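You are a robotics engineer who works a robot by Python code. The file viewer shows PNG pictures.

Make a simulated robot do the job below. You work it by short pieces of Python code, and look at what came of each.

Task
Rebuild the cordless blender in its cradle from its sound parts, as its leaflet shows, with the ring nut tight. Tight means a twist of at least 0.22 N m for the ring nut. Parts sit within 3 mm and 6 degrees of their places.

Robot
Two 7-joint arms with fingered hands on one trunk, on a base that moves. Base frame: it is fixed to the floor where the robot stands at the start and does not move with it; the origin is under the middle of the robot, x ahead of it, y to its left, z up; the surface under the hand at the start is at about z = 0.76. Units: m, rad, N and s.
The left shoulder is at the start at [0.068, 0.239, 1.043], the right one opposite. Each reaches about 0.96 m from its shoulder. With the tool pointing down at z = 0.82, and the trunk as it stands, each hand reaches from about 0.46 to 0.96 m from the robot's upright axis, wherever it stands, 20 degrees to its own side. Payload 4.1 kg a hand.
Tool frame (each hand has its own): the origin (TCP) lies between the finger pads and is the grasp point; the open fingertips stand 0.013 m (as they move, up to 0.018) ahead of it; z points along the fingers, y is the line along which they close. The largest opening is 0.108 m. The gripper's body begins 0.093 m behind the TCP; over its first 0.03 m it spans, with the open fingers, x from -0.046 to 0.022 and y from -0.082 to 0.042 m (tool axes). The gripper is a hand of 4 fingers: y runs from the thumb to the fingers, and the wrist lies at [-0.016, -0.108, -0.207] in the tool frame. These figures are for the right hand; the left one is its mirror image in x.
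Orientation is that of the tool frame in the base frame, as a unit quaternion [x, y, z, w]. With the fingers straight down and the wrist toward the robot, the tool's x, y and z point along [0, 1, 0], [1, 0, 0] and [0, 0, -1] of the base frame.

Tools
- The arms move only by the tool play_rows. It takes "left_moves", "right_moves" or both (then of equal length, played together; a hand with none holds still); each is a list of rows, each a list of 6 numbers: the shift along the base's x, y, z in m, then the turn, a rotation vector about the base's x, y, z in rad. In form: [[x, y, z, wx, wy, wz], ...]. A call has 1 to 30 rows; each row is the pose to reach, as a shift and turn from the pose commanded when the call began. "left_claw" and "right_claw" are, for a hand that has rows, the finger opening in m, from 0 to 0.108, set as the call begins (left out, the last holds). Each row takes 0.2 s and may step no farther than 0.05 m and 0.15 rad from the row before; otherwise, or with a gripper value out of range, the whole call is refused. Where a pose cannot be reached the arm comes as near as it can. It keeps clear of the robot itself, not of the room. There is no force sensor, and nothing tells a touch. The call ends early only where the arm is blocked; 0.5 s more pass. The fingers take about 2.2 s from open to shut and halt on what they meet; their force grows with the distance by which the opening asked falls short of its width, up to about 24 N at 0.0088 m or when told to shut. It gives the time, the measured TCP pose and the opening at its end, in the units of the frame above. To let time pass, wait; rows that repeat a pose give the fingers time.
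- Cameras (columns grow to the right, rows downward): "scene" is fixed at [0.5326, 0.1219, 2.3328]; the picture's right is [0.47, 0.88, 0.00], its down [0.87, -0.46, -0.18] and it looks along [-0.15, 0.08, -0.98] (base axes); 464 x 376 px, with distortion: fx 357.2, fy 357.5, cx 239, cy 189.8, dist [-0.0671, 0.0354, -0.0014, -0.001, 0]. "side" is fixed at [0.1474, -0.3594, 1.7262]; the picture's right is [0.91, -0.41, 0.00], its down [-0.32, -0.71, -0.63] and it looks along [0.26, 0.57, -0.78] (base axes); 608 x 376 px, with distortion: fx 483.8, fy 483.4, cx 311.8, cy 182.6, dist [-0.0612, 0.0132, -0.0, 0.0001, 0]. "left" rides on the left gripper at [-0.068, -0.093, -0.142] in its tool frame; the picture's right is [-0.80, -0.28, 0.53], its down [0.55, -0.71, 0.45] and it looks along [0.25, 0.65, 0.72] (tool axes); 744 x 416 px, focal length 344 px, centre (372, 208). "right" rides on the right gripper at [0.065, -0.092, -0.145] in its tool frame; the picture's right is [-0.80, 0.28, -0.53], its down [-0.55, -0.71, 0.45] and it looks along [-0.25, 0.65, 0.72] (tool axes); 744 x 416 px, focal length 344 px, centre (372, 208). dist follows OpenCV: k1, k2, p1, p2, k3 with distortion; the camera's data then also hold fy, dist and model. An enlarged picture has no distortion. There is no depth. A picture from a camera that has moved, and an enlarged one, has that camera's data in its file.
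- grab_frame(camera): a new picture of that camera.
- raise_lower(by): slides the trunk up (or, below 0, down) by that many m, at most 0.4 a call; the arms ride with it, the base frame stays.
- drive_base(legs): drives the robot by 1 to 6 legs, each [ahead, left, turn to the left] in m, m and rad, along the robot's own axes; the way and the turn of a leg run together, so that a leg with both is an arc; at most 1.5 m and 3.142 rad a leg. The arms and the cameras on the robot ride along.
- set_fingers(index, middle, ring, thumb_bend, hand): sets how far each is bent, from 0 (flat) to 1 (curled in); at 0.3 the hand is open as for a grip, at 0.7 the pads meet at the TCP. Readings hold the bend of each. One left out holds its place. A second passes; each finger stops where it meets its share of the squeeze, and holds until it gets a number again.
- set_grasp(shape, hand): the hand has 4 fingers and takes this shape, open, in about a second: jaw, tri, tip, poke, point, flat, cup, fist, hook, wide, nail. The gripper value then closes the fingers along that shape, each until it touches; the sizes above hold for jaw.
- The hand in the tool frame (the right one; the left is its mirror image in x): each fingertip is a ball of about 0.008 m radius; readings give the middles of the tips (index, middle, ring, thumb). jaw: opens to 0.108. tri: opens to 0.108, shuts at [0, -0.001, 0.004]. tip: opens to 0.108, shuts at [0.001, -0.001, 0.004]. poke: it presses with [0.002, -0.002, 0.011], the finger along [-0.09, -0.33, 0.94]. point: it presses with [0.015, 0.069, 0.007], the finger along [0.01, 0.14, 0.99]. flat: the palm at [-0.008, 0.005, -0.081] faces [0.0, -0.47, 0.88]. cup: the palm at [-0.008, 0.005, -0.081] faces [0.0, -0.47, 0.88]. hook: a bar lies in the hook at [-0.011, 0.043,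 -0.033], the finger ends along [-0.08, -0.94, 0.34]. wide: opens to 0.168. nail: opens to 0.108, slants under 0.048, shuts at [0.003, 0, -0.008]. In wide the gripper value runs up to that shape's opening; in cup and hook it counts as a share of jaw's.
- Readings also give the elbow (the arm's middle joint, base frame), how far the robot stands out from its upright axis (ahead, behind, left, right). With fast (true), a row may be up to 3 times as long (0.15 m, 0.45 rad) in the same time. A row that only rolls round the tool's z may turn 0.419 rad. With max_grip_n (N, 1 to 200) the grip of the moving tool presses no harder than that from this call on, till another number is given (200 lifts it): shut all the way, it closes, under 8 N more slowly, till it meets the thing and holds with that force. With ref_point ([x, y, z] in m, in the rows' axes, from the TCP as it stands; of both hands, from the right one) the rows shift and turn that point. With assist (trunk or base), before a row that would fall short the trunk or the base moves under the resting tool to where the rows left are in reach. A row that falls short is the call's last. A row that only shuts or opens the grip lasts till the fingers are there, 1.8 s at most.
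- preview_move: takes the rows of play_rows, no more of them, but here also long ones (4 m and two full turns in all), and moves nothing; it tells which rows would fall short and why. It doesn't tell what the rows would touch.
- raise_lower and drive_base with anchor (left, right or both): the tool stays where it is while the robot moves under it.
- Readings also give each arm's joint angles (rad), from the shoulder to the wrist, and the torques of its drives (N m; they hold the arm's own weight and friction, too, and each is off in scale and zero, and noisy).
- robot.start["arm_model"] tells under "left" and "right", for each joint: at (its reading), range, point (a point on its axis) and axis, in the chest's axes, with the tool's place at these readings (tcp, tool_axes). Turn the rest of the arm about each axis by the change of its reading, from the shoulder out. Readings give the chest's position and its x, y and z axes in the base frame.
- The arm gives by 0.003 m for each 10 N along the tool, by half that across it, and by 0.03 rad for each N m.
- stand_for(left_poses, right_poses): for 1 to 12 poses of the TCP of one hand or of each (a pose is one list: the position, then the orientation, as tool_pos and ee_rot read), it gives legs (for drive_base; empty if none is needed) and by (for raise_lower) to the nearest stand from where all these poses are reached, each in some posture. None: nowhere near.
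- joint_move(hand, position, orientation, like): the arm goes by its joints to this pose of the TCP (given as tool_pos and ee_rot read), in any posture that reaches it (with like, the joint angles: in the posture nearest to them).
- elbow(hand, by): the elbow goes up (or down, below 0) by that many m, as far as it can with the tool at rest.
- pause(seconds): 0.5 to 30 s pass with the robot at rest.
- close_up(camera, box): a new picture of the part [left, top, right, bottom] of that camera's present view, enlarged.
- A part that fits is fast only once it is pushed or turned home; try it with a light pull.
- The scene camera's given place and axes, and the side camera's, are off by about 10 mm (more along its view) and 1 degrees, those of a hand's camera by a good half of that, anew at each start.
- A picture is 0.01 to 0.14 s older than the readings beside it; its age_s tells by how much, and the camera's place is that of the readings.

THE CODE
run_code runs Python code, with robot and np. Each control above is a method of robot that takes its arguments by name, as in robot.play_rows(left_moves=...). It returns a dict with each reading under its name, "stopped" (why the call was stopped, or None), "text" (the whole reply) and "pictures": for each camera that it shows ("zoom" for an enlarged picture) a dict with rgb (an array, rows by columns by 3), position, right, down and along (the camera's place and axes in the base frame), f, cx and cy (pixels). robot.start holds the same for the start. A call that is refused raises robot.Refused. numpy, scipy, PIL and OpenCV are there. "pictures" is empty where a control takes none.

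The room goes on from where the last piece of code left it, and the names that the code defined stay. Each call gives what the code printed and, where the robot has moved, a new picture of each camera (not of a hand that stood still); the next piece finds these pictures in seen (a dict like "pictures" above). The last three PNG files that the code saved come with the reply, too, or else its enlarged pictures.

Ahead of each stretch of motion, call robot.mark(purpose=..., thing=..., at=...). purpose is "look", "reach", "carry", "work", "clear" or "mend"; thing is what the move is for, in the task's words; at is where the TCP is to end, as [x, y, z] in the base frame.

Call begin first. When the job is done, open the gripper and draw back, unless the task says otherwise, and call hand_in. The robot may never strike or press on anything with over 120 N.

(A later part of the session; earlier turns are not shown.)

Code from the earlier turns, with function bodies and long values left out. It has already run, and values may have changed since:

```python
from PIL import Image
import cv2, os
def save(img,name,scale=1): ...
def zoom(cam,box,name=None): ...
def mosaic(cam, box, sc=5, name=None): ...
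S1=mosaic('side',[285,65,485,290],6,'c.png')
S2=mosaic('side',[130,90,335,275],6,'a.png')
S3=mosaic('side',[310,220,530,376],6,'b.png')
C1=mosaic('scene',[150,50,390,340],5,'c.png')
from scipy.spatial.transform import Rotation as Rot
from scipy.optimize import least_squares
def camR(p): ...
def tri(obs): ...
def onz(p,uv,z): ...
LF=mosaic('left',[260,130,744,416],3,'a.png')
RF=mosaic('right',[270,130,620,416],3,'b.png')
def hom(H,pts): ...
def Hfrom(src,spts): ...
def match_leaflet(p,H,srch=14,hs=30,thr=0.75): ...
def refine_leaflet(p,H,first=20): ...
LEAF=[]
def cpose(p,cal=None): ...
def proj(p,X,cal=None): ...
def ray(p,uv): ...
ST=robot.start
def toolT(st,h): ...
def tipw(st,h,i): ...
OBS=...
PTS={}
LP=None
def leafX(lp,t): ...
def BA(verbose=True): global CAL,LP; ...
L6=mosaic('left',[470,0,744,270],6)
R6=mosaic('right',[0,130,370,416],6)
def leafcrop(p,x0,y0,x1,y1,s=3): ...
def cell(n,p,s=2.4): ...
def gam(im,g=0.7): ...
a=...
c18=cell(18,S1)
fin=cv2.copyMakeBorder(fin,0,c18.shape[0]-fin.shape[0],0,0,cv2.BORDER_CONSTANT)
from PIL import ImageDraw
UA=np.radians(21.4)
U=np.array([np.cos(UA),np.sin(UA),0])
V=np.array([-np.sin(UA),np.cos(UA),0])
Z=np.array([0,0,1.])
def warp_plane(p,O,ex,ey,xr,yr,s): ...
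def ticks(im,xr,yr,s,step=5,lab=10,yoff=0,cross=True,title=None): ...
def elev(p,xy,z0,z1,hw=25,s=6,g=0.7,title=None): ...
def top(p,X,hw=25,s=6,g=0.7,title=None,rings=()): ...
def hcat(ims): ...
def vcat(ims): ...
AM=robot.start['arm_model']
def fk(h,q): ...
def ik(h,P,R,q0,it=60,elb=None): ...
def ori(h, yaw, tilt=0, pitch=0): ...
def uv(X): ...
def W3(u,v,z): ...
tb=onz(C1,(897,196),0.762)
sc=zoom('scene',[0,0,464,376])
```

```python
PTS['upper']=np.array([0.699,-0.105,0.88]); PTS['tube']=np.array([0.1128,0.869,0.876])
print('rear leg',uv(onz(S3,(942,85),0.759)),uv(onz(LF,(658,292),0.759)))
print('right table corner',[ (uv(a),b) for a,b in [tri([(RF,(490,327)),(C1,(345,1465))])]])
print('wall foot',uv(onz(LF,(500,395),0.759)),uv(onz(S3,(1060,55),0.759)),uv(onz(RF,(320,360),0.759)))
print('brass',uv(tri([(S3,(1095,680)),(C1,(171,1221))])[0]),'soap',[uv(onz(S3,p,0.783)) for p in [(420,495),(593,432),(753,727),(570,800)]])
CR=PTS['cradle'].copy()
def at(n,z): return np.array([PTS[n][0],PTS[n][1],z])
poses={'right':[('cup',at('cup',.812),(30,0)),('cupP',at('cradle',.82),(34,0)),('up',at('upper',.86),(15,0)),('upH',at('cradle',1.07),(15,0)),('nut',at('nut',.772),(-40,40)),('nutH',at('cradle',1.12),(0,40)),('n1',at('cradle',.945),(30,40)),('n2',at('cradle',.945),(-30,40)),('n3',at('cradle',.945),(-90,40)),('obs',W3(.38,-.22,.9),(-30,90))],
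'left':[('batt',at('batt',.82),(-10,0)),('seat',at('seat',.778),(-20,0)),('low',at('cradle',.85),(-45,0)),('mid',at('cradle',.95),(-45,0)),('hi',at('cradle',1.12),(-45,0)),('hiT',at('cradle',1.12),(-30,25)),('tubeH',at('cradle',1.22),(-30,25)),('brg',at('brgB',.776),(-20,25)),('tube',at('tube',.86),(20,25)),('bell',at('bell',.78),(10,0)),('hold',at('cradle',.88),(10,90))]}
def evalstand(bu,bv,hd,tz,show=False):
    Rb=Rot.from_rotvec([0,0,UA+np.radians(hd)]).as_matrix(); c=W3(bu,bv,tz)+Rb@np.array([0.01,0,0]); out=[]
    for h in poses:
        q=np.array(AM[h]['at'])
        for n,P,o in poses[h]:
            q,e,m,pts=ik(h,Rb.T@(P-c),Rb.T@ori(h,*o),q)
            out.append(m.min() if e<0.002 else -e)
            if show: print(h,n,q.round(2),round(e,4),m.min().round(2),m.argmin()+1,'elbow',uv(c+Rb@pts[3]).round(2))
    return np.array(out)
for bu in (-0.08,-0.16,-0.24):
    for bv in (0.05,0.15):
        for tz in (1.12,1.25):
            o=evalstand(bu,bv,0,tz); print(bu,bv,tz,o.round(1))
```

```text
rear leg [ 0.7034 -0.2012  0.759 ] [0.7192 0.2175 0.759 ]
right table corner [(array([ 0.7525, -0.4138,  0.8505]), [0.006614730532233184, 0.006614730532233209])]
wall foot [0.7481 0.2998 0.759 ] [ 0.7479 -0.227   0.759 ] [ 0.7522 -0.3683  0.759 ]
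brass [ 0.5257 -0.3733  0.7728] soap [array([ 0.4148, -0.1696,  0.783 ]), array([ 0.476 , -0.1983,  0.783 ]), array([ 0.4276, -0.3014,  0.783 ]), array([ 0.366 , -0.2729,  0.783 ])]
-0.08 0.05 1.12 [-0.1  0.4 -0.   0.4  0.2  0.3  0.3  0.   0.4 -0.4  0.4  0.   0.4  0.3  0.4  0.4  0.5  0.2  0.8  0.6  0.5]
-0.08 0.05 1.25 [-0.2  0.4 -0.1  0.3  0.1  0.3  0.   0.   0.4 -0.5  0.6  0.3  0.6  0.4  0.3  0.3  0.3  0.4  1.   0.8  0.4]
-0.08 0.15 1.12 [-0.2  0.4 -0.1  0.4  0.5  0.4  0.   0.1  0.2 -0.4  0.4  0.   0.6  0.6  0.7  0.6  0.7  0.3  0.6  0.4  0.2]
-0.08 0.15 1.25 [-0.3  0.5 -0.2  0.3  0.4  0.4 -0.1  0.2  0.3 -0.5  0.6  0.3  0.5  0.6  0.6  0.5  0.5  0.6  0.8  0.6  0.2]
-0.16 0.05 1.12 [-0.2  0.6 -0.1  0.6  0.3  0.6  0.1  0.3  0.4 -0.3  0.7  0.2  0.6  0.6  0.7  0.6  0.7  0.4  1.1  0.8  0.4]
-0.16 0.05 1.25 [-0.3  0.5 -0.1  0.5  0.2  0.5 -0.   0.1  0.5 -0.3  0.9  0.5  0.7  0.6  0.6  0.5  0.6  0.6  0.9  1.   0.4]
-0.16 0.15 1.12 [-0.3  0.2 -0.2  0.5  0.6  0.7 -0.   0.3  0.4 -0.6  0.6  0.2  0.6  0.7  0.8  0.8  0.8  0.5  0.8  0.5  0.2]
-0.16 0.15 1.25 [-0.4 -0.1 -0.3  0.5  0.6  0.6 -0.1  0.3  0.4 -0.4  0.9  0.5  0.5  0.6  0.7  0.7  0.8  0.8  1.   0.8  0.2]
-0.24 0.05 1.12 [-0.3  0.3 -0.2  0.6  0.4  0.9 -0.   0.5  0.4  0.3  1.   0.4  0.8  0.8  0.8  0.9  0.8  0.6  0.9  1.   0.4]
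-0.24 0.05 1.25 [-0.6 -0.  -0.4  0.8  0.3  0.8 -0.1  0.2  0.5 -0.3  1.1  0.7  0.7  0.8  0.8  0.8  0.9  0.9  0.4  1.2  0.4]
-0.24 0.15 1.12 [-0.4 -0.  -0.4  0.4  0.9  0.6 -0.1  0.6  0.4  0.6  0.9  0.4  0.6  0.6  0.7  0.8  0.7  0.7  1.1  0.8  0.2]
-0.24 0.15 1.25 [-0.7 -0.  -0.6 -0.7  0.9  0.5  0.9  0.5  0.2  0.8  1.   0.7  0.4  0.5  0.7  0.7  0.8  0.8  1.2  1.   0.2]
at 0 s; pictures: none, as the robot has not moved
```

```python
def ik(h,P,R,q0,w0=0.0,elbz=None):
    m=AM[h]; lo,hi=np.array(m['range']).T; mid=(lo+hi)/2; hw=(hi-lo)/2; q0=np.clip(np.array(q0,float),lo+1e-3,hi-1e-3)
    def f(q):
        p,Rq,pts,axs=fk(h,q)
        return np.r_[(P-p)*100,30*Rot.from_matrix(R@Rq.T).as_rotvec(),0.3*((q-mid)/hw)**3,w0*(q-q0),0 if elbz is None else 3*(pts[3][2]-elbz)]
    s=least_squares(f,q0,bounds=(lo,hi),max_nfev=60); q=s.x
    p,Rq,pts,axs=fk(h,q)
    return q,np.linalg.norm(s.fun[:6])/100,np.minimum(q-lo,hi-q),pts
evalstand(-0.14,0.08,0,1.18,True)
def quat(R): return Rot.from_matrix(R).as_quat()
r=robot.stand_for(left_poses=[list(P)+list(quat(ori('left',*o))) for n,P,o in poses['left']],right_poses=[list(P)+list(quat(ori('right',*o))) for n,P,o in poses['right']])
print(r['text'])
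print(fk('right',AM['right']['at'])[0],fk('right',ST['right_joint angles'])[2][3])
```

```text
right cup [ 1.32  1.01 -1.75  1.18 -1.57  0.36 -3.  ] 0.07 0.0 7 elbow [ 0.26 -0.4   1.18]
right cupP [ 1.33  1.08 -1.64  1.9  -2.21  0.62 -2.28] 0.0 0.61 4 elbow [ 0.24 -0.41  1.2 ]
right up [ 1.2   1.22 -1.51  1.23 -1.57  0.53 -3.  ] 0.0406 0.0 7 elbow [ 0.2  -0.46  1.19]
right upH [ 1.72  1.25 -1.45  2.02 -1.78  1.08 -2.15] 0.0 0.49 4 elbow [ 0.2  -0.42  1.33]
right nut [ 0.26  0.95 -0.34  1.61 -2.53  0.7  -1.72] 0.0 0.33 5 elbow [ 0.05 -0.46  0.97]
right nutH [ 1.17  1.43 -0.92  2.02 -1.58  0.78 -1.96] 0.0 0.49 4 elbow [ 0.13 -0.49  1.24]
right n1 [ 0.56  0.9  -0.42  1.67 -1.47  1.11 -2.99] 0.0001 0.01 7 elbow [ 0.14 -0.43  1.  ]
right n2 [ 0.82  1.14 -0.82  2.3  -2.56  1.25 -1.06] 0.0001 0.22 4 elbow [ 0.17 -0.47  1.1 ]
right n3 [ 1.97  0.53 -2.1   1.98 -1.87  1.53  0.51] 0.0 0.46 3 elbow [ 0.31 -0.17  1.36]
right obs [ 1.78  0.29 -2.57  2.39 -2.86  2.01  1.42] 0.1958 0.0 3 elbow [ 0.34 -0.12  1.25]
left batt [ 0.77  1.06 -1.07  1.86  0.67 -0.95  0.97] 0.0 0.66 4 elbow [0.17 0.61 1.07]
left seat [ 0.56  1.17 -1.2   2.25  0.31 -0.95  1.15] 0.0 0.27 4 elbow [0.1  0.64 1.05]
left low [ 1.21  0.37 -1.43  1.82  0.65 -1.1   1.07] 0.0 0.69 4 elbow [0.32 0.35 1.07]
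left mid [ 1.45  0.46 -1.43  1.93  0.86 -1.1   1.15] 0.0 0.58 4 elbow [0.34 0.35 1.17]
left hi [ 1.8   0.58 -1.34  1.92  1.29 -1.1   1.08] 0.0 0.59 4 elbow [0.32 0.35 1.32]
left hiT [ 1.59  0.64 -1.2   1.98  1.22 -1.01  1.42] 0.0 0.53 4 elbow [0.33 0.4  1.25]
left tubeH [ 1.78  0.68 -1.14  1.88  1.47 -1.05  1.34] 0.0 0.63 4 elbow [0.31 0.39 1.33]
left brg [ 0.57  0.63 -1.11  2.07  0.4  -1.    1.24] 0.0 0.45 4 elbow [0.16 0.5  0.92]
left tube [ 0.04  1.18  0.14  1.4   1.45 -0.96  0.22] 0.0 1.04 6 elbow [-0.02  0.67  1.04]
left bell [-0.03  1.25 -0.31  1.79  0.77 -0.79  0.69] 0.0 0.72 4 elbow [-0.04  0.68  1.05]
left hold [ 0.13  0.   -0.74  1.72 -0.12 -0.24  1.78] 0.0 0.4 2 elbow [0.01 0.3  0.8 ]
legs: []
by: 0.1
[0.5844 0.0524 0.0322] [ 0.4296 -0.29    0.1921]
at 0 s; pictures: scene, side
```

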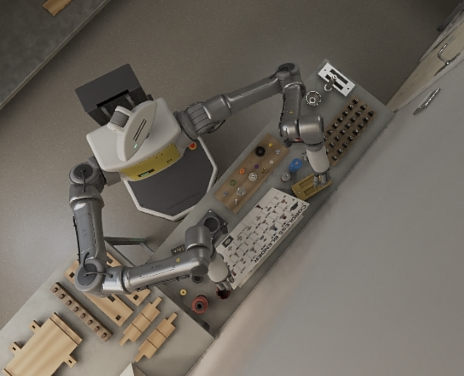

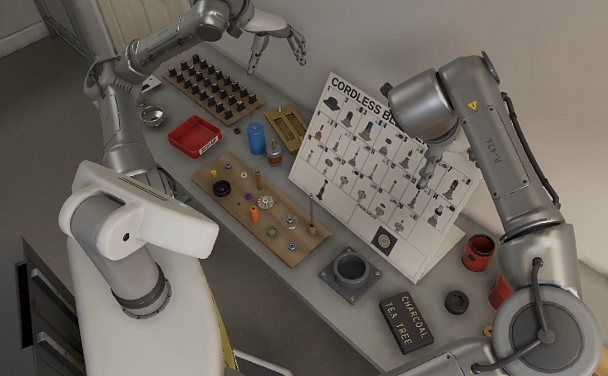

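```python
seeds={'A':[np.array(AM['right']['at']),np.array([0.4,0.8,-0.4,1.7,-2.,0.8,-2.]),np.array([0.2,0.3,0.3,1.7,-1.5,0.4,-2.])],'B':[np.array([0.7,1.0,-1.0,1.8,0.7,-1.0,1.0]),np.array([0.2,0.3,-0.4,1.7,0,-0.4,1.5])]}
def best(h,P,R,bu,bv,tz,sd,sign):
    Rb=Rot.from_rotvec([0,0,UA]).as_matrix(); c=W3(bu,bv,tz)+Rb@np.array([0.01,0,0]); bb=None
    for s in sd:
        q,e,m,pts=ik(h,Rb.T@(P-c),Rb.T@R,s)
        sc=m.min() if e<0.002 else -e
        if bb is None or sc>bb[0]: bb=(sc,q,uv(c+Rb@pts[3]))
    return bb
rp=[('cup',at('cup',.812),(30,0)),('cup0',at('cup',.812),(0,0)),('cupP',at('cradle',.82),(34,0)),('up',at('upper',.86),(0,0)),('upH',at('cradle',1.07),(0,0)),('nut',at('nut',.772),(-40,40)),('nutH',at('cradle',1.12),(-20,40)),('n1',at('cradle',.945),(30,40)),('n2',at('cradle',.945),(-30,40)),('n3',at('cradle',.945),(-90,40)),('obs',W3(.36,-.2,.9),(-30,90)),('obs2',W3(.40,-.2,.9),(0,90)),('obs3',W3(.40,-.2,.92),(0,65))]
for br in 'AB':
    for n,P,o in rp:
        sc,q,el=best('right',P,ori('right',*o),-0.18,0.05,1.16,seeds[br],0); print(br,n,round(sc,2),q.round(2),el.round(2))
```

```text
A cup -0.08 [ 1.34  0.93 -1.69  1.08 -1.57  0.42 -3.  ] [ 0.24 -0.4   1.16]
A cup0 0.24 [ 1.27  0.83 -1.5   0.84 -1.65  0.64 -2.76] [ 0.25 -0.38  1.13]
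A cupP 0.69 [ 1.46  0.99 -1.73  1.77 -2.07  0.57 -2.31] [ 0.23 -0.41  1.2 ]
A up 0.1 [ 1.21  1.08 -1.38  1.01 -1.6   0.69 -2.9 ] [ 0.19 -0.45  1.15]
A upH 0.64 [ 1.86  1.08 -1.55  1.87 -1.79  1.21 -1.88] [ 0.2  -0.39  1.34]
A nut 0.3 [ 0.45  0.98 -0.54  1.56 -2.56  0.73 -1.56] [ 0.07 -0.49  0.98]
A nutH 0.45 [ 1.4   1.28 -0.99  2.06 -1.97  1.09 -1.32] [ 0.15 -0.48  1.24]
A n1 0.04 [ 0.71  0.86 -0.51  1.56 -1.46  1.1  -2.97] [ 0.15 -0.44  1.  ]
A n2 0.33 [ 1.13  1.12 -1.1   2.18 -2.51  1.2  -0.92] [ 0.18 -0.47  1.15]
A n3 0.49 [ 1.99  0.5  -2.06  1.83 -1.83  1.52  0.36] [ 0.27 -0.19  1.34]
A obs 0.59 [-0.06  1.07 -0.49  1.92 -1.75 -0.31 -2.05] [-0.09 -0.52  0.96]
A obs2 0.65 [ 1.01  1.3  -1.71  1.54 -2.21 -0.87 -1.12] [ 0.11 -0.52  1.14]
A obs3 0.54 [ 1.39  1.44 -1.94  1.77 -2.32 -0.44 -1.17] [ 0.1  -0.52  1.23]
B cup 1.03 [ 1.    0.73 -0.84  1.07  1.25 -0.91 -0.13] [ 0.23 -0.37  1.04]
B cup0 1.08 [ 1.    0.77 -1.05  1.23  0.83 -0.93  0.77] [ 0.22 -0.38  1.04]
B cupP 0.43 [ 0.88  0.94 -1.18  2.08  0.68 -1.01  0.85] [ 0.17 -0.44  1.04]
B up 1.1 [ 0.97  1.03 -1.04  1.41  0.98 -0.91  0.7 ] [ 0.17 -0.46  1.09]
B upH 0.26 [ 1.63  1.09 -1.39  2.26  1.13 -1.4   1.59] [ 0.21 -0.42  1.28]
B nut 0.79 [ 0.25  0.54 -0.26  1.72  0.24 -0.96  1.4 ] [ 0.03 -0.37  0.85]
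B nutH 0.12 [ 1.11  1.16 -0.83  2.4   0.88 -1.32  2.08] [ 0.16 -0.48  1.16]
B n1 0.54 [ 0.77  1.   -0.67  1.98  1.57 -0.93  0.62] [ 0.14 -0.47  1.04]
B n2 0.19 [ 0.53  0.65 -0.66  2.33  0.23 -1.55  1.84] [ 0.11 -0.39  0.91]
B n3 0.08 [ 0.48 -0.28 -0.38  1.83 -1.04 -1.93  1.81] [ 0.08 -0.06  0.85]
B obs 0.35 [-0.24  0.59 -0.26  2.17  0.21 -0.16  1.85] [-0.17 -0.4   0.84]
B obs2 0.64 [ 0.53  1.3  -1.24  1.87  0.88  0.6   1.75] [ 0.04 -0.54  1.07]
B obs3 0.41 [ 0.13  1.01 -0.19  2.1   1.51 -0.65  0.84] [-0.03 -0.51  0.96]
at 0 s; pictures: none, as the robot has not moved
```

```python
def best(h,P,R,bu,bv,tz,sd,hd=0):
    Rb=Rot.from_rotvec([0,0,UA+np.radians(hd)]).as_matrix(); c=W3(bu,bv,tz)+Rb@np.array([0.01,0,0]); bb=None
    for s in sd:
        q,e,m,pts=ik(h,Rb.T@(P-c),Rb.T@R,s)
        sc=m.min() if e<0.002 else -e
        if bb is None or sc>bb[0]: bb=(sc,q,uv(c+Rb@pts[3]))
    return bb
for bu,bv,tz,hd in [(-0.12,0,1.14,0),(-0.12,0,1.08,0),(-0.12,0.03,1.14,-10),(-0.14,0.06,1.14,-15),(-0.16,0.0,1.14,0),(-0.08,0.03,1.14,-10),(-0.10,0.06,1.14,-21.4),(0,0,1.14,-21.4)]:
    a=[best('right',P,ori('right',*o),bu,bv,tz,seeds['A'][:2],hd)[0] for n,P,o in [('cup',at('cup',.815),(12,0)),('cupH',at('cup',.92),(12,0))]+rp[2:11]]
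    b=[best('left',P,ori('left',*o),bu,bv,tz,seeds['B'][:1],hd)[0] for n,P,o in poses['left']]
    print(bu,bv,tz,hd,np.round(a,2),np.round(b,2))
```

```text
-0.12 0 1.14 0 [0.29 0.25 0.53 0.51 0.52 0.17 0.3  0.3  0.17 0.49 0.36] [0.59 0.21 0.42 0.35 0.41 0.37 0.51 0.26 0.88 0.81 0.51]
-0.12 0 1.08 0 [0.27 0.21 0.49 0.45 0.59 0.26 0.38 0.38 0.17 0.46 0.22] [0.53 0.1  0.37 0.34 0.49 0.44 0.63 0.16 0.85 0.76 0.4 ]
-0.12 0.03 1.14 -10 [0.02 0.05 0.67 0.29 0.63 0.23 0.42 0.17 0.28 0.52 0.46] [0.47 0.14 0.34 0.26 0.32 0.27 0.41 0.19 0.83 0.43 0.46]
-0.14 0.06 1.14 -15 [-0.03 -0.02  0.63  0.03  0.75  0.34  0.55  0.03  0.41  0.54  0.58] [0.46 0.13 0.37 0.29 0.36 0.3  0.44 0.2  0.79 0.15 0.5 ]
-0.16 0.0 1.14 0 [0.09 0.1  0.67 0.36 0.64 0.2  0.42 0.21 0.29 0.48 0.44] [0.73 0.29 0.54 0.47 0.53 0.5  0.64 0.36 0.87 0.91 0.58]
-0.08 0.03 1.14 -10 [0.22 0.19 0.53 0.44 0.51 0.21 0.3  0.25 0.16 0.52 0.39] [0.35 0.07 0.24 0.15 0.21 0.16 0.3  0.11 0.77 0.44 0.4 ]
-0.1 0.06 1.14 -21.4 [-0.02 -0.02  0.7   0.09  0.71  0.32  0.51  0.05  0.37  0.55  0.55] [ 0.33  0.08  0.19  0.1   0.17  0.11  0.25  0.08  0.57 -0.02  0.38]
0 0 1.14 -21.4 [0.49 0.4  0.45 0.67 0.46 0.12 0.23 0.41 0.11 0.41 0.3 ] [ 0.31 -0.01  0.   -0.06 -0.04 -0.05 -0.01  0.    0.67  0.49  0.21]
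at 0 s; pictures: none, as the robot has not moved
```

```python
from scipy.spatial.transform import Slerp
from scipy.ndimage import gaussian_filter1d
MOUNT={}
def upd(r):
    global ST
    if 'left_tool_pos' in r: ST=r
    if r.get('stopped'): print('STOPPED:',r['stopped'])
    return r
def cur(h): return toolT(ST,h)
def path(P0,R0,wps,vmax=0.04,wmax=0.12,v0=0.012,v1=0.008,rnd=0.02,acc=0.012):
    Ps=[P0]+[np.array(w[0],float) for w in wps]; Rs=[R0]
    for w in wps: Rs.append(Rs[-1] if w[1] is None else w[1])
    k=vmax/wmax
    L=[max(np.linalg.norm(Ps[i+1]-Ps[i]),k*Rot.from_matrix(Rs[i+1]@Rs[i].T).magnitude(),1e-5) for i in range(len(wps))]
    s=np.r_[0,np.cumsum(L)]; n=max(50,int(s[-1]/0.001)); ss=np.linspace(0,s[-1],n)
    Q=Rot.from_matrix(np.array(Rs)); q=Slerp(s,Q)(ss).as_quat()
    for i in range(1,n):
        if q[i]@q[i-1]<0: q[i]*=-1
    D=np.c_[np.array([np.interp(ss,s,np.array(Ps)[:,j]) for j in range(3)]).T,q]
    if len(wps)>1 and rnd>0:
        sg=rnd/2/(ss[1]); m=min(n-1,int(4*sg)+1)
        E=np.vstack([2*D[0]-D[m:0:-1],D,2*D[-1]-D[-2:-m-2:-1]]); D=gaussian_filter1d(E,sg,axis=0)[m:-m]
    v=np.minimum(vmax,np.minimum(np.sqrt(v0**2+2*acc*ss),np.sqrt(v1**2+2*acc*(s[-1]-ss)*0.6)))
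    t=np.r_[0,np.cumsum(np.diff(ss)/(0.5*(v[1:]+v[:-1])))]
    return t,D
def rows_of(P0,R0,t,D,N):
    tt=np.linspace(0,t[-1],N+1)[1:]; E=np.array([np.interp(tt,t,D[:,j]) for j in range(7)]).T
    return np.c_[E[:,:3]-P0,(Rot.from_quat(E[:,3:])*Rot.from_matrix(R0).inv()).as_rotvec()]
def plan(left=None,right=None,nmin=1,**kw):
    pp={}
    for h,w in (('left',left),('right',right)):
        if w is not None: pp[h]=path(*cur(h),w,**kw)
    N=min(30,max(nmin,max(int(np.ceil(t[-1])) for t,D in pp.values())))
    return {h+'_moves':rows_of(*cur(h),t,D,N).round(5).tolist() for h,(t,D) in pp.items()}
def brief(h):
    P,R=cur(h); print(h,'uvz',uv(P),'w',ST[h+'_width'],'q',np.round(ST[h+'_joint angles'],2),'elb',uv(ST[h+'_elbow']).round(2))
def prev(left=None,right=None,**kw):
    a=plan(left,right,**kw); r=robot.preview_move(**a); print(len(list(a.values())[0]),'rows:',r['text'][:600]); return r
def go(left=None,right=None,lc=None,rc=None,grip=None,check=True,quiet=False,**kw):
    a=plan(left,right,**kw)
    if lc is not None: a['left_claw']=lc
    if rc is not None: a['right_claw']=rc
    if grip is not None: a['max_grip_n']=grip
    r=upd(robot.play_rows(**a))
    for h,w in (('left',left),('right',right)):
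        if w is not None and not quiet:
            P,R=cur(h); Rt=[x[1] for x in w if x[1] is not None]
            print(h,'err mm',((P-w[-1][0])*1e3).round(1),'rot',(Rot.from_matrix(R@Rt[-1].T).as_rotvec()).round(3) if Rt else '',end=' '); brief(h)
    return r
SIZE={'side':(608,376),'scene':(464,376),'left':(744,416),'right':(744,416)}
def frame(cam):
    p=robot.grab_frame(camera=cam)['pictures'][cam]; p['cam']=cam; return p
def raw_px(p,X):
    u=proj(p,X)[0]
    if p['cam'] in('side','scene'):
        k={'side':(-0.0612,0.0132),'scene':(-0.0671,0.0354)}[p['cam']]
        x=(u-[p['cx'],p['cy']])/p['f']; r2=x@x; u=x*(1+k[0]*r2+k[1]*r2*r2)*p['f']+[p['cx'],p['cy']]
    return u
def snap(cam,X,sc=6,base=None):
    b=base or frame(cam); u=raw_px(b,X); Wd,Hd=SIZE[cam]; w,h=Wd/sc,Hd/sc
    x=np.clip(u[0]-w/2,0,Wd-w); y=np.clip(u[1]-h/2,0,Hd-h)
    p=zoom(cam,[x,y,x+w,y+h]); p['cam']=cam; p['st']=ST; return p
robot.mark(purpose='reach',thing='battery housing (stand square to the bench)',at=[float(x) for x in at('cup',0.815)])
r=upd(robot.drive_base(legs=[[-0.152,-0.031,float(UA)-0.002]]))
r=upd(robot.raise_lower(by=0.10))
print(r['text'])
```

```text
t: 3.4
left_tool_pos: [0.081, 0.58, 1.1329]
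left_ee_rot: [0.562, 0.827, -0.002, -0.001]
left_width: 0.1077
left_shape: jaw
left_bend: [0.3, 0.3, 0.3, 0.3]
left_fingertips: [[-0.0095, 0.0608, 0.0043], [0.0094, 0.0624, 0.0037], [0.0278, 0.0616, 0.0002], [0.0072, -0.0616, 0.0019]]
left_joint angles: [-0.108, 1.477, 0.791, 2.231, 1.557, -1.632, 0.571]
left_joint torques: [7.2, 21.1, 7.3, -2.27, -1.13, 0.61, 0.01]
left_elbow: [-0.2963, 0.5491, 1.1291]
right_tool_pos: [0.3903, 0.2139, 1.1687]
right_ee_rot: [0.561, 0.828, -0.002, 0.001]
right_width: 0.1077
right_shape: jaw
right_bend: [0.3, 0.3, 0.3, 0.3]
right_fingertips: [[0.0091, 0.0607, 0.0041], [-0.0099, 0.062, 0.0042], [-0.028, 0.062, 0.0004], [-0.0069, -0.0611, 0.0015]]
right_joint angles: [1.923, 0.644, -1.176, 1.517, -1.78, 1.614, -1.869]
right_joint torques: [19.34, 7.36, 9.3, -5.95, 0.12, -0.32, -0.13]
right_elbow: [0.3722, -0.1643, 1.3344]
trunk travel left (down, up): [-0.65, 0.29]
robot x, y, heading: [-0.1389, -0.0589, 0.38]
stands out: [0.675, 0.289, 0.697, 0.351]
chest position: [-0.1365, -0.0539, 1.1435]
chest axes: [[0.9296, 0.3687, -0.0035], [-0.3687, 0.9296, -0.0023], [0.0024, 0.0034, 1.0]]
at 3 s; pictures: scene, right, left, side
```

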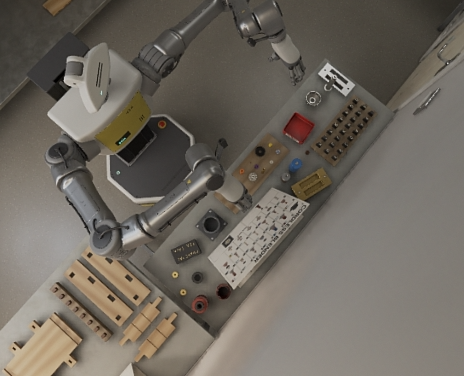

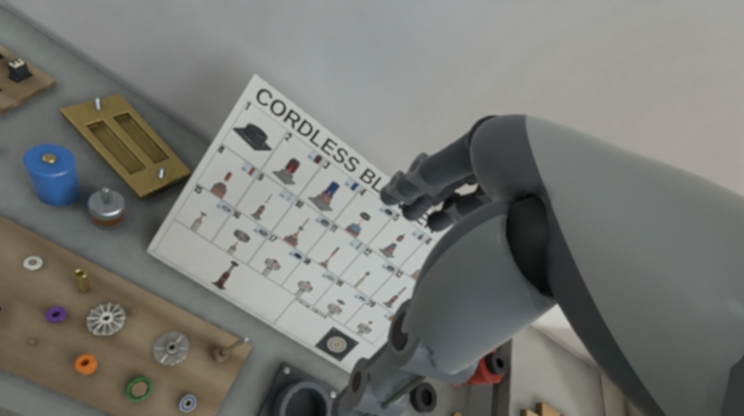

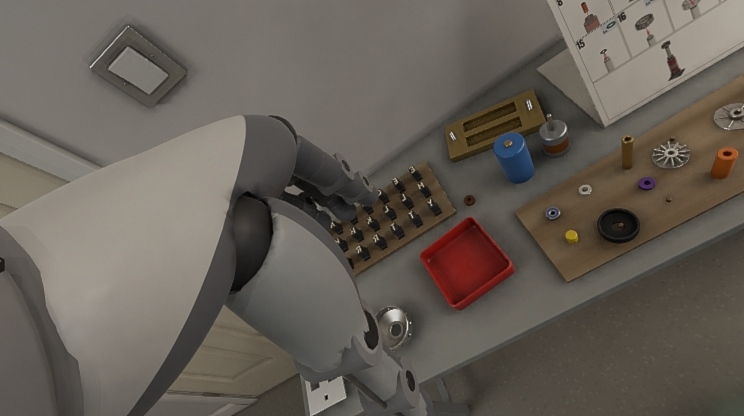

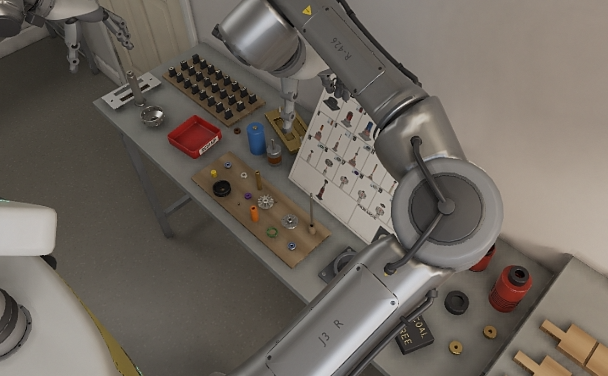

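```python
def leafH(p):
    t=np.float64([(50,120),(1450,120),(1450,970),(50,970),(750,500)])
    o,R=cpose(p); K=np.array([[p['f'],0,p['cx']],[0,p['f'],p['cy']],[0,0,1]])
    X0=leafX(LP,[(0,0)])[0]; ex=leafX(LP,[(1,0)])[0]-X0; ey=leafX(LP,[(0,1)])[0]-X0
    return np.linalg.inv(K@R.T@np.c_[ex,ey,X0-o])
def add_leaf(p,first=20):
    H,ms=refine_leaflet(p,leafH(p),first)
    if ms:
        e=proj(p,leafX(LP,[m[0] for m in ms]))-np.array([m[1] for m in ms]); print(p['cam'],'leaf',len(ms),'mean err mrad',(e.mean(0)/p['f']*1e3).round(1),(e.std(0)/p['f']*1e3).round(1)); LEAF.append((p,ms))
    else: print('no leaf match')
L2=mosaic('left',[340,0,744,380],4); L2['cam']='left'
R2=mosaic('right',[0,60,460,416],4); R2['cam']='right'
add_leaf(L2); add_leaf(R2)
def marks(p,names):
    im=p['rgb'].copy()
    for n in names:
        u=proj(p,PTS[n])[0]
        if 0<u[0]<im.shape[1] and 0<u[1]<im.shape[0]: cv2.drawMarker(im,(int(round(u[0])),int(round(u[1]))),(255,0,0),cv2.MARKER_CROSS,9,1); print(n,u.round(0),end='; ')
    print(); return im
save(marks(L2,PTS),'a.png'); save(marks(R2,PTS),'b.png')
```

```text
left leaf 10 mean err mrad [2.6 1.2] [0.4 0.3]
right leaf 63 mean err mrad [2.4 5.7] [0.8 0.4]
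b1 [701. 851.]; b2 [ 914. 1132.]; batt [674. 578.]; blade [1595.  451.]; brgA [854. 855.]; cap [933. 942.]; coupler [1555.  618.]; fan [1333.  611.]; k1 [337. 649.]; kE [291. 685.]; m1 [827. 493.]; motor [838. 463.]; pin [753. 404.]; seal [1233.  735.]; spacer [1157.  556.]; washer [984. 762.]; seat [1120.  896.]; bell [ 200. 1315.]; 
b4 [1007. 1151.]; batt [200. 399.]; blade [ 689. 1156.]; bolt2 [1143. 1245.]; brgB [ 752. 1383.]; coupler [ 340. 1218.]; cradle [1224. 1417.]; fan [ 427. 1041.]; k1 [224.  84.]; kE [69. 20.]; m1 [564. 551.]; motor [427. 524.]; nut [1706. 1357.]; oring [ 555. 1326.]; pin [649. 440.]; seal [ 223. 1024.]; shaft [ 987. 1124.]; spacer [323. 861.]; washer [131. 816.]; cup [1780. 1048.];
at 3 s; pictures: a.png, b.png
```

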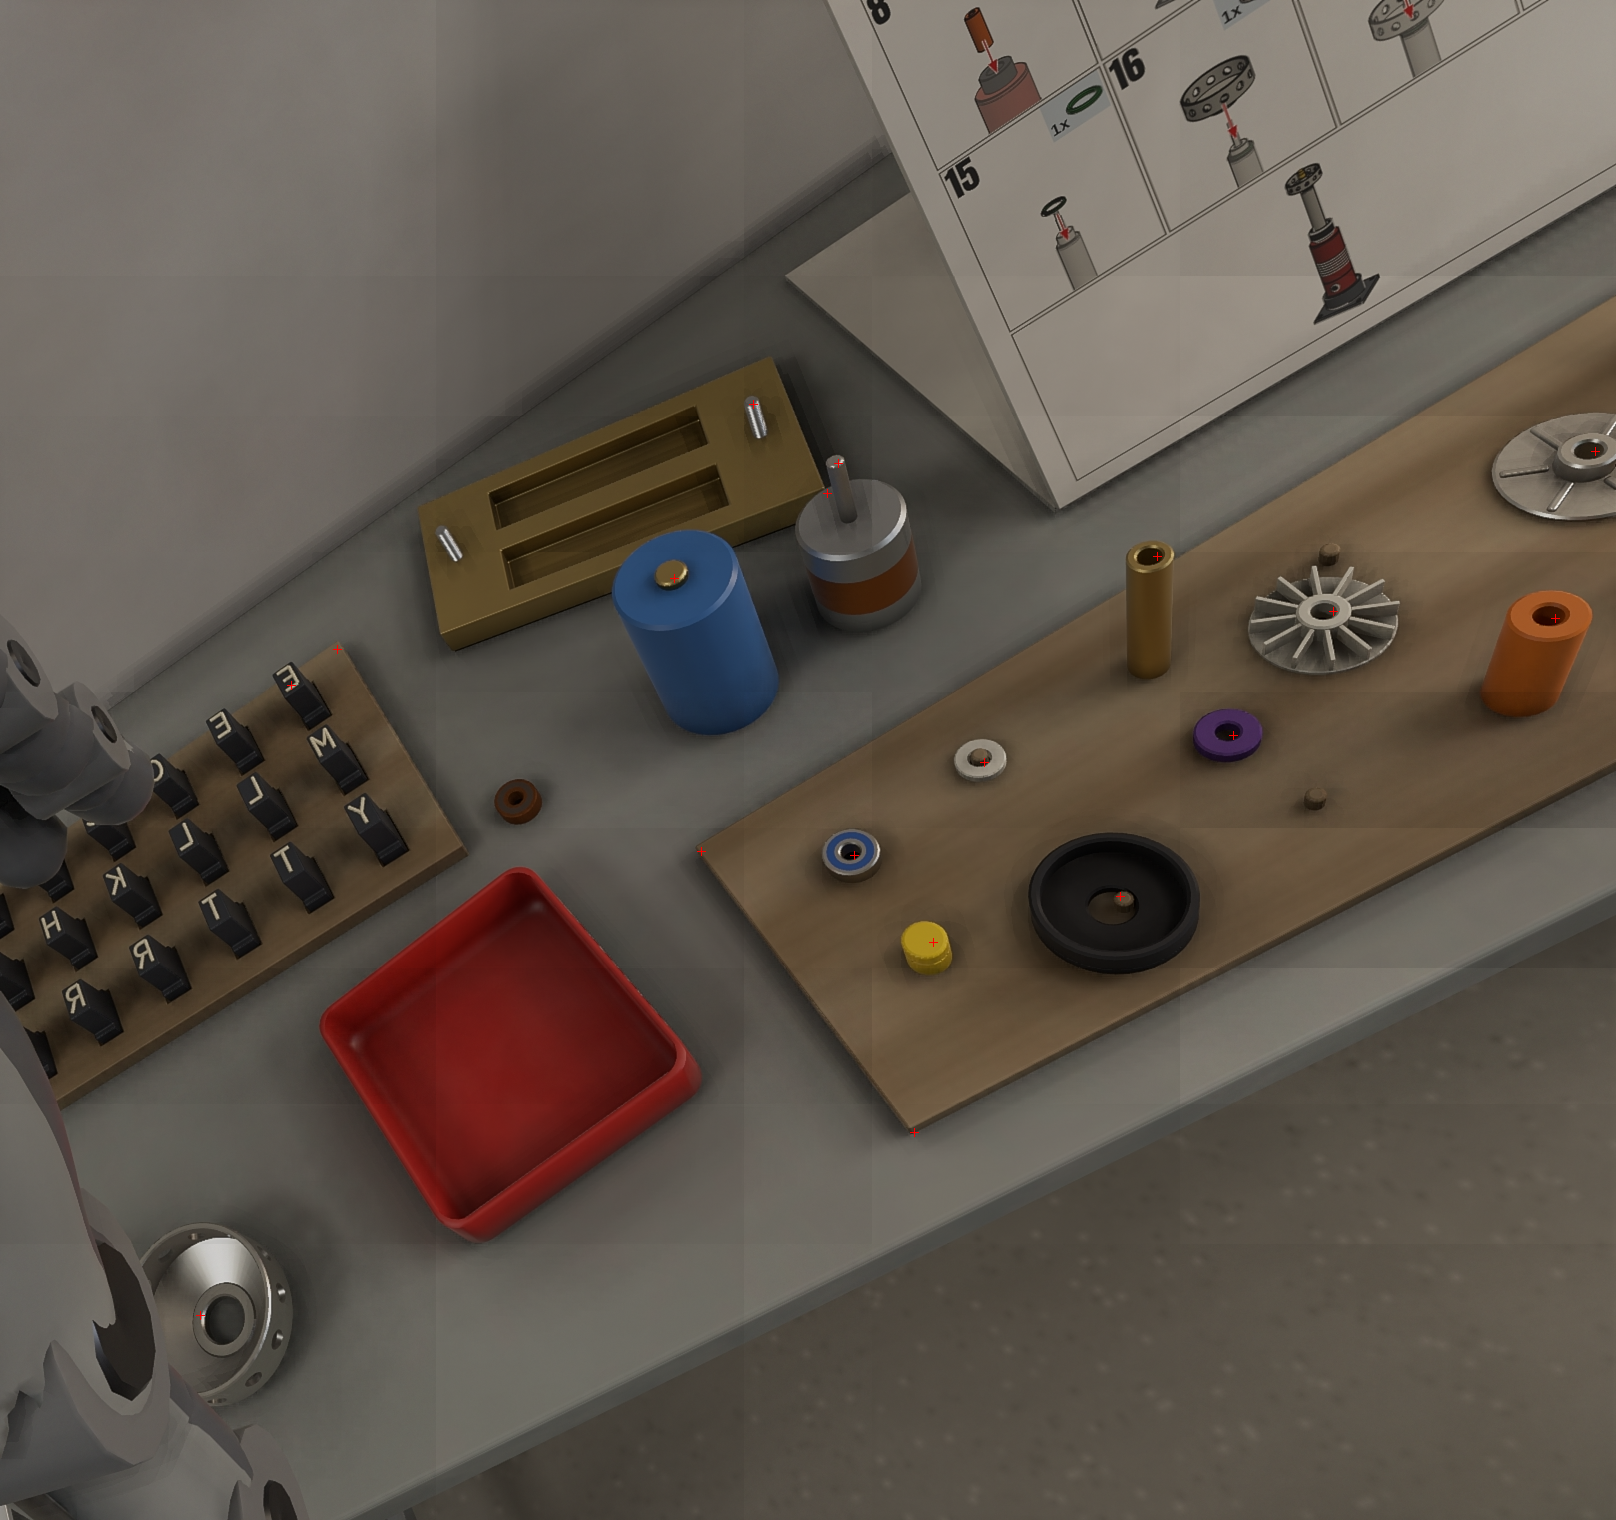

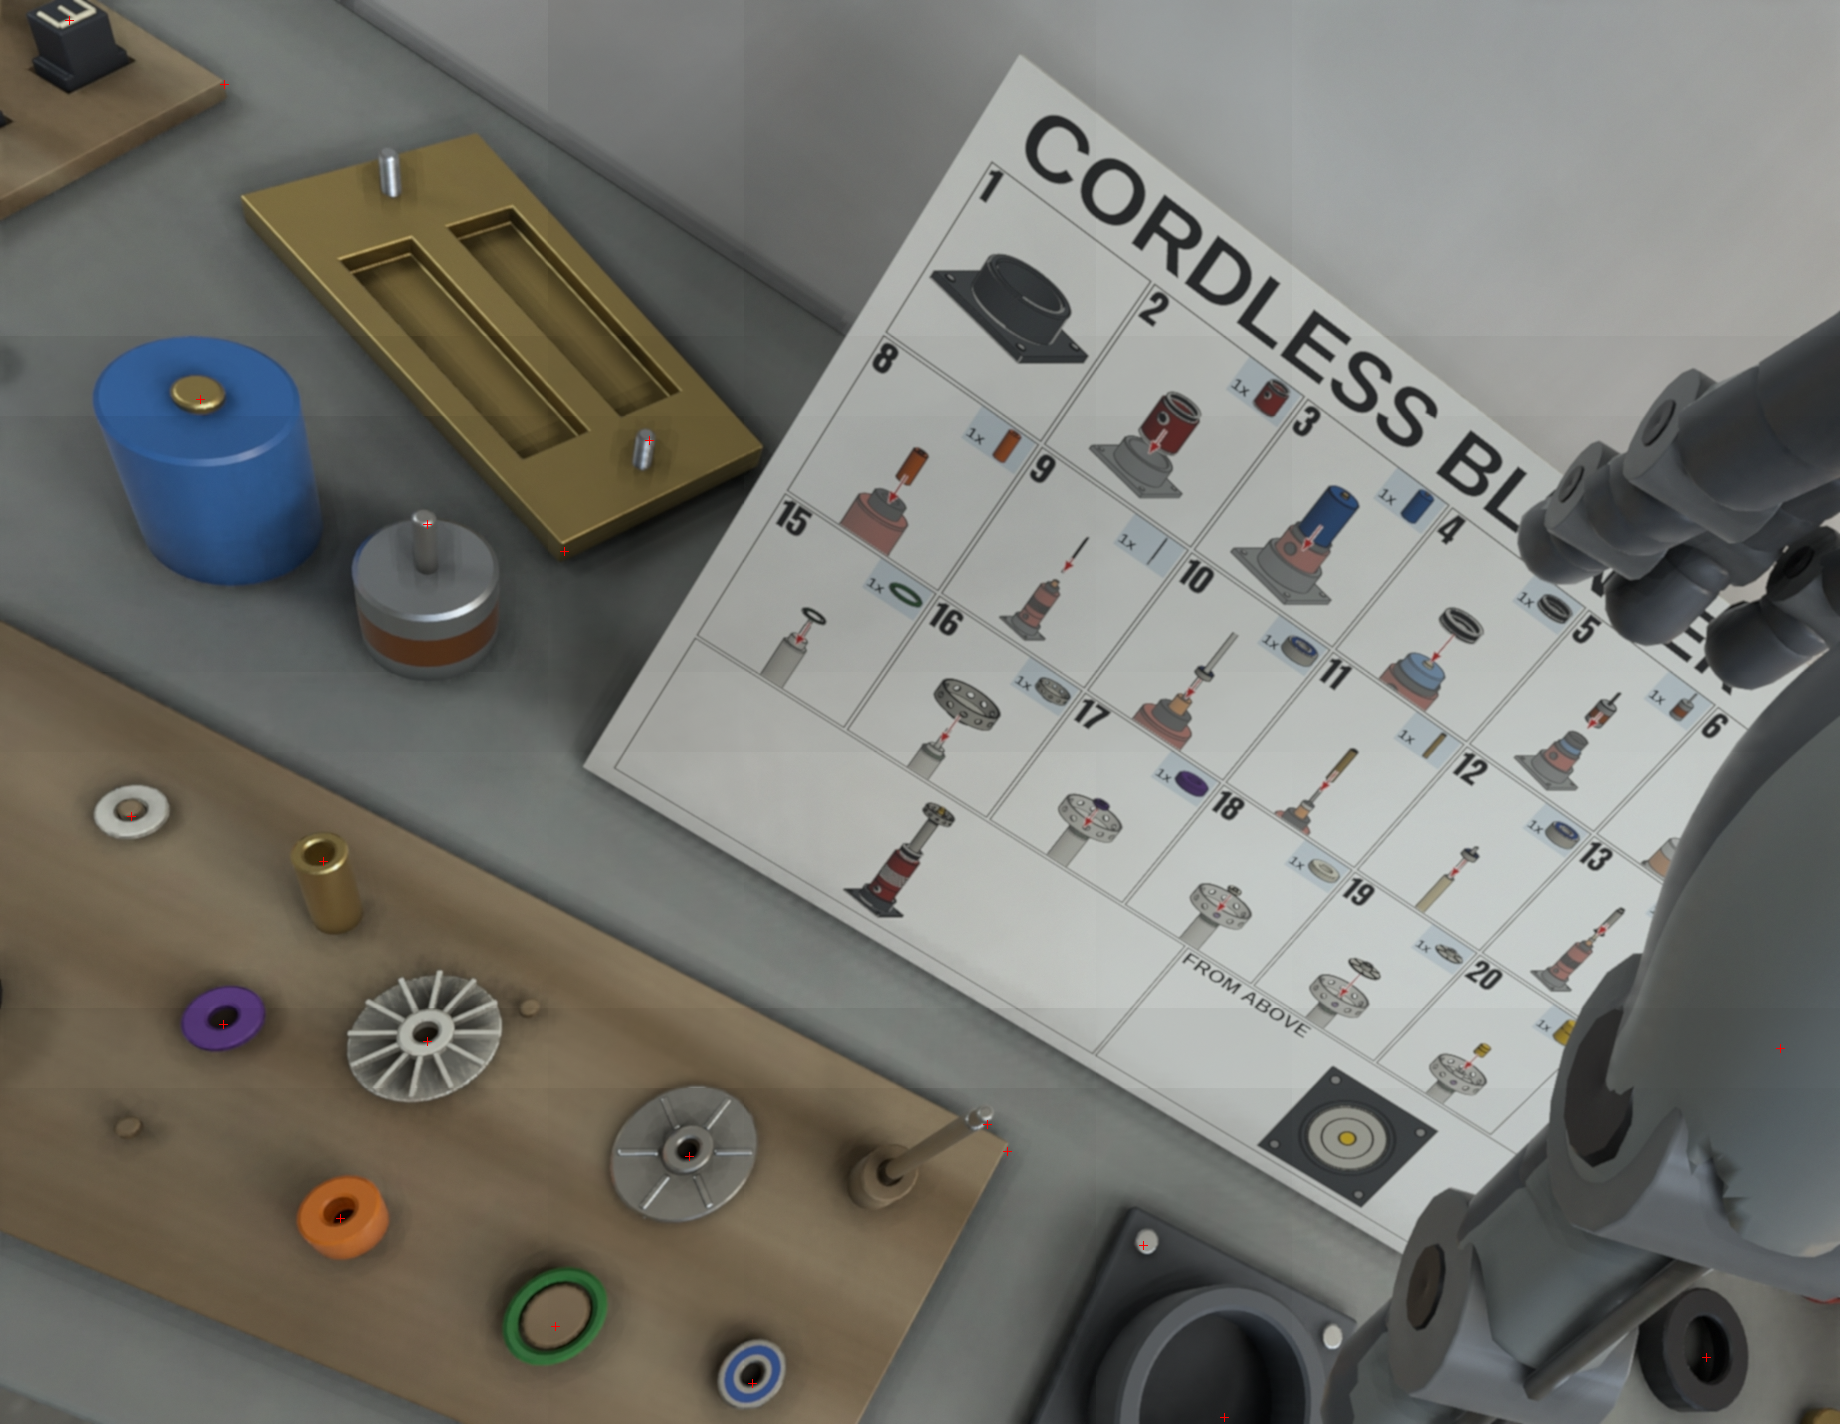

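```python
from scipy.ndimage import map_coordinates
def prep(p):
    if 'lab' not in p:
        im=cv2.GaussianBlur(np.sqrt(p['rgb'].astype(np.float32)/255+0.01),(0,0),1.0); p['lab']=im
    return p['lab']
def axes_of(t):
    a=np.array([t[0],t[1],1.0]); a/=np.linalg.norm(a); e1=np.cross([0,1,0],a); e1/=np.linalg.norm(e1); return e1,np.cross(a,e1),a
def samples(p,model,x,ref=None):
    # x: origin(3), tilt(2), dr per primitive ; returns 3D points and tangents
    o,_=cpose(p); e1,e2,a=axes_of(x[3:5]); P=[];T=[];I=[]; ref=x if ref is None else ref
    for i,m in enumerate(model):
        dr=x[5+i]
        if m[0]=='c':
            c=x[:3]+a*m[1]*1e-3; r=m[2]*1e-3+dr; d=o-ref[:3]; a0=np.arctan2(d@e2,d@e1)
            rng={'all':(-180,175),'near':(-80,80),'far':(110,250)}[m[3]] if isinstance(m[3],str) else m[3]
            an=a0+np.radians(np.linspace(rng[0],rng[1],max(6,int(abs(rng[1]-rng[0])/6))))
            P.append(c+r*(np.cos(an)[:,None]*e1+np.sin(an)[:,None]*e2)); T.append(-np.sin(an)[:,None]*e1+np.cos(an)[:,None]*e2)
        else:
            r=m[3]*1e-3+dr; d=o-x[:3]; D=np.hypot(d@e1,d@e2); a0=np.arctan2(d@e2,d@e1); al=np.arccos(min(1,r/D))
            zs=np.linspace(m[1],m[2],int(np.clip(abs(m[2]-m[1])/1.2,5,30)))*1e-3; pp=[];tt=[]
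            for s in (m[4] if len(m)>4 else (-1,1)):
                pp.append(x[:3]+zs[:,None]*a+r*(np.cos(a0+s*al)*e1+np.sin(a0+s*al)*e2)); tt.append(np.tile(s*a,(len(zs),1)))
            P.append(np.vstack(pp)); T.append(np.vstack(tt))
        I+= [i]*len(P[-1])
    return np.vstack(P),np.vstack(T),np.array(I)
def fit(views,X0,tilt=(0,0),sd=(5,5,5),sdt=0.0,sdr=0.3,srch=(2,1.2,0.7,0.5),thr=0.006,mask=None):
    # views: list of (picture, model). sd in mm (priors), sdt rad
    nm=[len(m) for p,m in views]; x=np.r_[X0,tilt,np.zeros(sum(nm))]; xp=x.copy(); off=np.r_[0,np.cumsum(nm)]
    sub=lambda x,k: np.r_[x[:5],x[5+off[k]:5+off[k+1]]]
    S=np.r_[np.array(sd)*1e-3,sdt,sdt,np.ones(sum(nm))*sdr*1e-3]+1e-7
    for sr in srch:
        data=[]; xr=x.copy()
        for k,(p,m) in enumerate(views):
            P,T,I=samples(p,m,sub(x,k)); u=proj(p,P); t=proj(p,P+T*1e-4)-u; n=np.c_[t[:,1],-t[:,0]]; n/=np.linalg.norm(n,axis=1)[:,None]+1e-12
            o,R=cpose(p); ppm=p['f']/((P.mean(0)-o)@R[:,2])*1e-3; w=max(2.0,sr*ppm); ks=np.arange(-w-1,w+1.01,0.5); im=prep(p); tn=np.c_[-n[:,1],n[:,0]]
            prof=0
            for dt in (-1.5,0,1.5):
                q=u[:,None,:]+ks[None,:,None]*n[:,None,:]+dt*tn[:,None,:]
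                prof=prof+np.stack([map_coordinates(im[...,c],[q[...,1],q[...,0]],order=1,mode='nearest') for c in range(3)],-1)/3
            g=np.linalg.norm(prof[:,2:]-prof[:,:-2],axis=-1); kk=ks[1:-1]
            gw=g*np.exp(-0.5*(kk/(w*1.0))**2); loc=np.zeros_like(g,bool); loc[:,1:-1]=(g[:,1:-1]>=g[:,2:])&(g[:,1:-1]>=g[:,:-2])
            j=np.argmax(gw*loc,1).clip(1,len(kk)-2); ii=np.arange(len(j)); den=g[ii,j-1]-2*g[ii,j]+g[ii,j+1]
            d=kk[j]+0.5*np.clip(0.5*(g[ii,j-1]-g[ii,j+1])/np.where(den<-1e-9,den,-1),-1,1)
            ok=loc[ii,j]&(g[ii,j]>thr)&(u[:,0]>3)&(u[:,1]>3)&(u[:,0]<im.shape[1]-3)&(u[:,1]<im.shape[0]-3)
            if 'occ' in p: ok&=~p['occ'][u[:,1].astype(int).clip(0,im.shape[0]-1),u[:,0].astype(int).clip(0,im.shape[1]-1)]
            data.append((u+d[:,None]*n,n,ok,ppm))
        def res(x):
            r=[(x-xp)/S*0.6]
            for k,(p,m) in enumerate(views):
                e,n,ok,ppm=data[k]; u=proj(p,samples(p,m,sub(x,k),xr)[0]); q=((u-e)*n).sum(1)[ok]/max(0.5,ppm*sr*0.2)
                r.append(np.sign(q)*np.sqrt(np.log1p(q*q))*0.6)
            return np.concatenate(r)
        x=least_squares(res,x,x_scale=np.minimum(S,1e-3),max_nfev=15).x
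    info=[]
    for k,(p,m) in enumerate(views):
        e,n,ok,ppm=data[k]; u=proj(p,samples(p,m,sub(x,k),xr)[0]); q=((u-e)*n).sum(1)/ppm; inl=ok&(np.abs(q)<max(0.2,0.8/ppm))
        info.append(dict(u=u,inl=inl,frac=inl.mean(),dr=(sub(x,k)[5:]*1e3).round(2),p=p))
    return x[:3],x[3:5],info
def overlay(inf,size=300,pad=1.35,g=0.7):
    u=inf['u']; c=(u.max(0)+u.min(0))/2; h=max((u.max(0)-u.min(0)).max()/2*pad,12); s=size/(2*h)
    M=np.array([[s,0,size/2-c[0]*s],[0,s,size/2-c[1]*s]]); im=gam(cv2.warpAffine(inf['p']['rgb'],M,(size,size),flags=cv2.INTER_CUBIC),g).copy()
    for q,ok in zip(u,inf['inl']):
        q=M@np.r_[q,1]; cv2.circle(im,(int(q[0]*16),int(q[1]*16)),14,(0,255,0) if ok else (255,0,255),-1,cv2.LINE_AA,4)
    return im
TOPM={'brgA':[('c',0,8,'all'),('c',0,5.3,'all')],'brgB':[('c',0,8,'all'),('c',0,5.3,'all')],'seal':[('c',0,3.6,'all')],'coupler':[('c',0,3.6,'all')],'spacer':[('c',0,3.6,'all')],'fan':[('c',0,3.6,'all')],'blade':[('c',0,3.6,'all')],'oring':[('c',0,8.3,'all')],'batt':[('c',-4,22,'all')],'bolt2':[('c',0,4,'all')]}
pickL={'batt':(671,573),'blade':(1587,450),'brgA':(850,851),'cap':(925,939),'coupler':(1551,615),'fan':(1323,610),'motor':(835,460),'seal':(1228,732),'spacer':(1150,555),'b1':(696,849),'b2':(909,1127),'k1':(337,643),'kE':(287,680),'pin':(751,400)}
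pickR={'batt':(197,392),'blade':(688,1148),'bolt2':(1146,1241),'brgB':(752,1373),'coupler':(339,1210),'fan':(426,1033),'motor':(424,517),'oring':(555,1315),'seal':(223,1017),'shaft':(981,1114),'spacer':(320,853),'b4':(1006,1142),'k1':(223,79),'m1':(561,543),'pin':(646,434)}
for p,d in ((L2,pickL),(R2,pickR)):
    for n,u in d.items(): OBS.append((p,n,u,2.0))
r=BA(False)
ims=[]
for i,(p,n,u,s) in enumerate(OBS):
    if n in TOPM:
        X,t,inf=fit([(p,TOPM[n])],onz(p,u,PTS[n][2]),sd=(3,3,0),sdr=0.5,srch=(1,0.7,0.5))
        u2=proj(p,X)[0]
        if inf[0]['frac']>0.7 and np.linalg.norm(u2-u)<3: OBS[i]=(p,n,u2,0.7 if p['cam'] in('side','scene') else 1.0)
        ims.append(overlay(inf[0],110))
r=BA(); print(LP)
for n in PTS: print(n,uv(PTS[n]),end='; ')
save(vcat([hcat(ims[i:i+12]) for i in range(0,len(ims),12)]),'a.png')
```

```text
side [-0.0053 -0.0032 -0.0022  0.0068 -0.0066  0.0137]
scene [ 0.0027 -0.0038 -0.0114 -0.0309  0.0243  0.0068]
left [-0.0098 -0.0049 -0.0056 -0.0058 -0.0013  0.0078]
right [ 0.0001 -0.0055 -0.0043 -0.0124 -0.0041  0.0023]
rms [0.75, 0.31, 0.48, 0.88, 0.15]
  bad scene b3 [-0.7173 -2.2357]
sd [0.0019 0.0019 0.0009 0.0017 0.0019 0.001  0.003  0.0028 0.0017 0.0018 0.0021 0.0014 0.0008 0.0007 0.0016 0.0012 0.0012 0.0012 0.0008 0.0008 0.0012 0.0011
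 0.0012 0.0015 0.0011 0.0007 0.0014]
[ 0.5465  0.2289  0.8978 -1.7761  1.2715 -0.7338  0.2873  0.3099  0.0003]
b1 [0.4819 0.41   0.7669]; b2 [0.3511 0.4105 0.7669]; b3 [0.3487 0.0315 0.7668]; b4 [0.4787 0.0305 0.767 ]; batt [0.5427 0.3624 0.8456]; blade [0.4322 0.1234 0.7776]; bolt [ 0.3863 -0.0321  0.7701]; bolt2 [ 0.4695 -0.0332  0.7703]; brgA [0.4428 0.3687 0.7768]; brgB [0.3849 0.0689 0.7768]; cap [0.3975 0.3699 0.7843]; coupler [0.3792 0.1897 0.8127]; cradle [ 0.4276 -0.0742  0.799 ]; fan [0.4303 0.2078 0.778 ]; k1 [0.6852 0.4873 0.7678]; k2 [0.544  0.823  0.7676]; kE [0.6586 0.5144 0.7943]; kO [0.5691 0.7958 0.7944]; m1 [0.5887 0.2825 0.7755]; motor [0.5431 0.2952 0.8466]; nut [ 0.5284 -0.2848  0.7808]; oring [0.3787 0.1277 0.7775]; pin [0.6323 0.2829 0.7999]; seal [0.4124 0.2538 0.774 ]; shaft [0.4486 0.0657 0.9138]; spacer [0.4499 0.2512 0.8344]; washer [0.4506 0.3137 0.7723]; seat [0.3794 0.3138 0.782 ]; bell [0.4057 0.6678 0.7889]; cup [ 0.6521 -0.2556  0.8333]; upper [ 0.6125 -0.3528  0.88  ]; tube [0.4221 0.7679 0.876 ];
at 3 s; pictures: a.png
```

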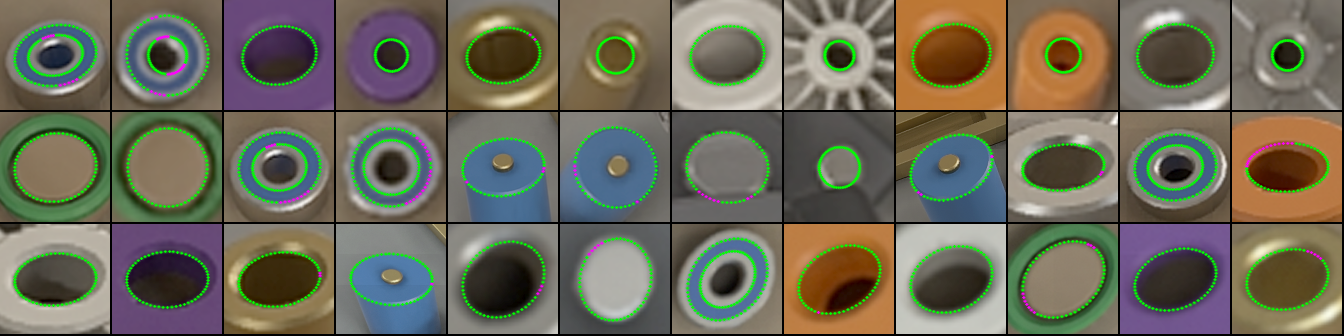

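```python
PTS['cup']=tri([(S3,(1044,148)),(C1,(372,1220))])[0]; print(uv(PTS['cup']))
wr=[(W3(0.60,-0.26,1.10),ori('right',8)),(at('cup',0.895),ori('right',10))]
wl=[(at('batt',0.93),ori('left',-25))]
prev(wl,wr)
```

```text
[ 0.6498 -0.2549  0.833 ]
17 rows: every row is in reach
left fingertips at the last pose, as now bent (base frame): [[0.432, 0.521, 0.928], [0.434, 0.54, 0.928], [0.435, 0.558, 0.932], [0.311, 0.544, 0.929]]
right fingertips at the last pose, as now bent (base frame): [[0.745, 0.037, 0.894], [0.756, 0.021, 0.894], [0.765, 0.006, 0.897], [0.649, -0.04, 0.895]]
at 3 s; pictures: scene, side
```

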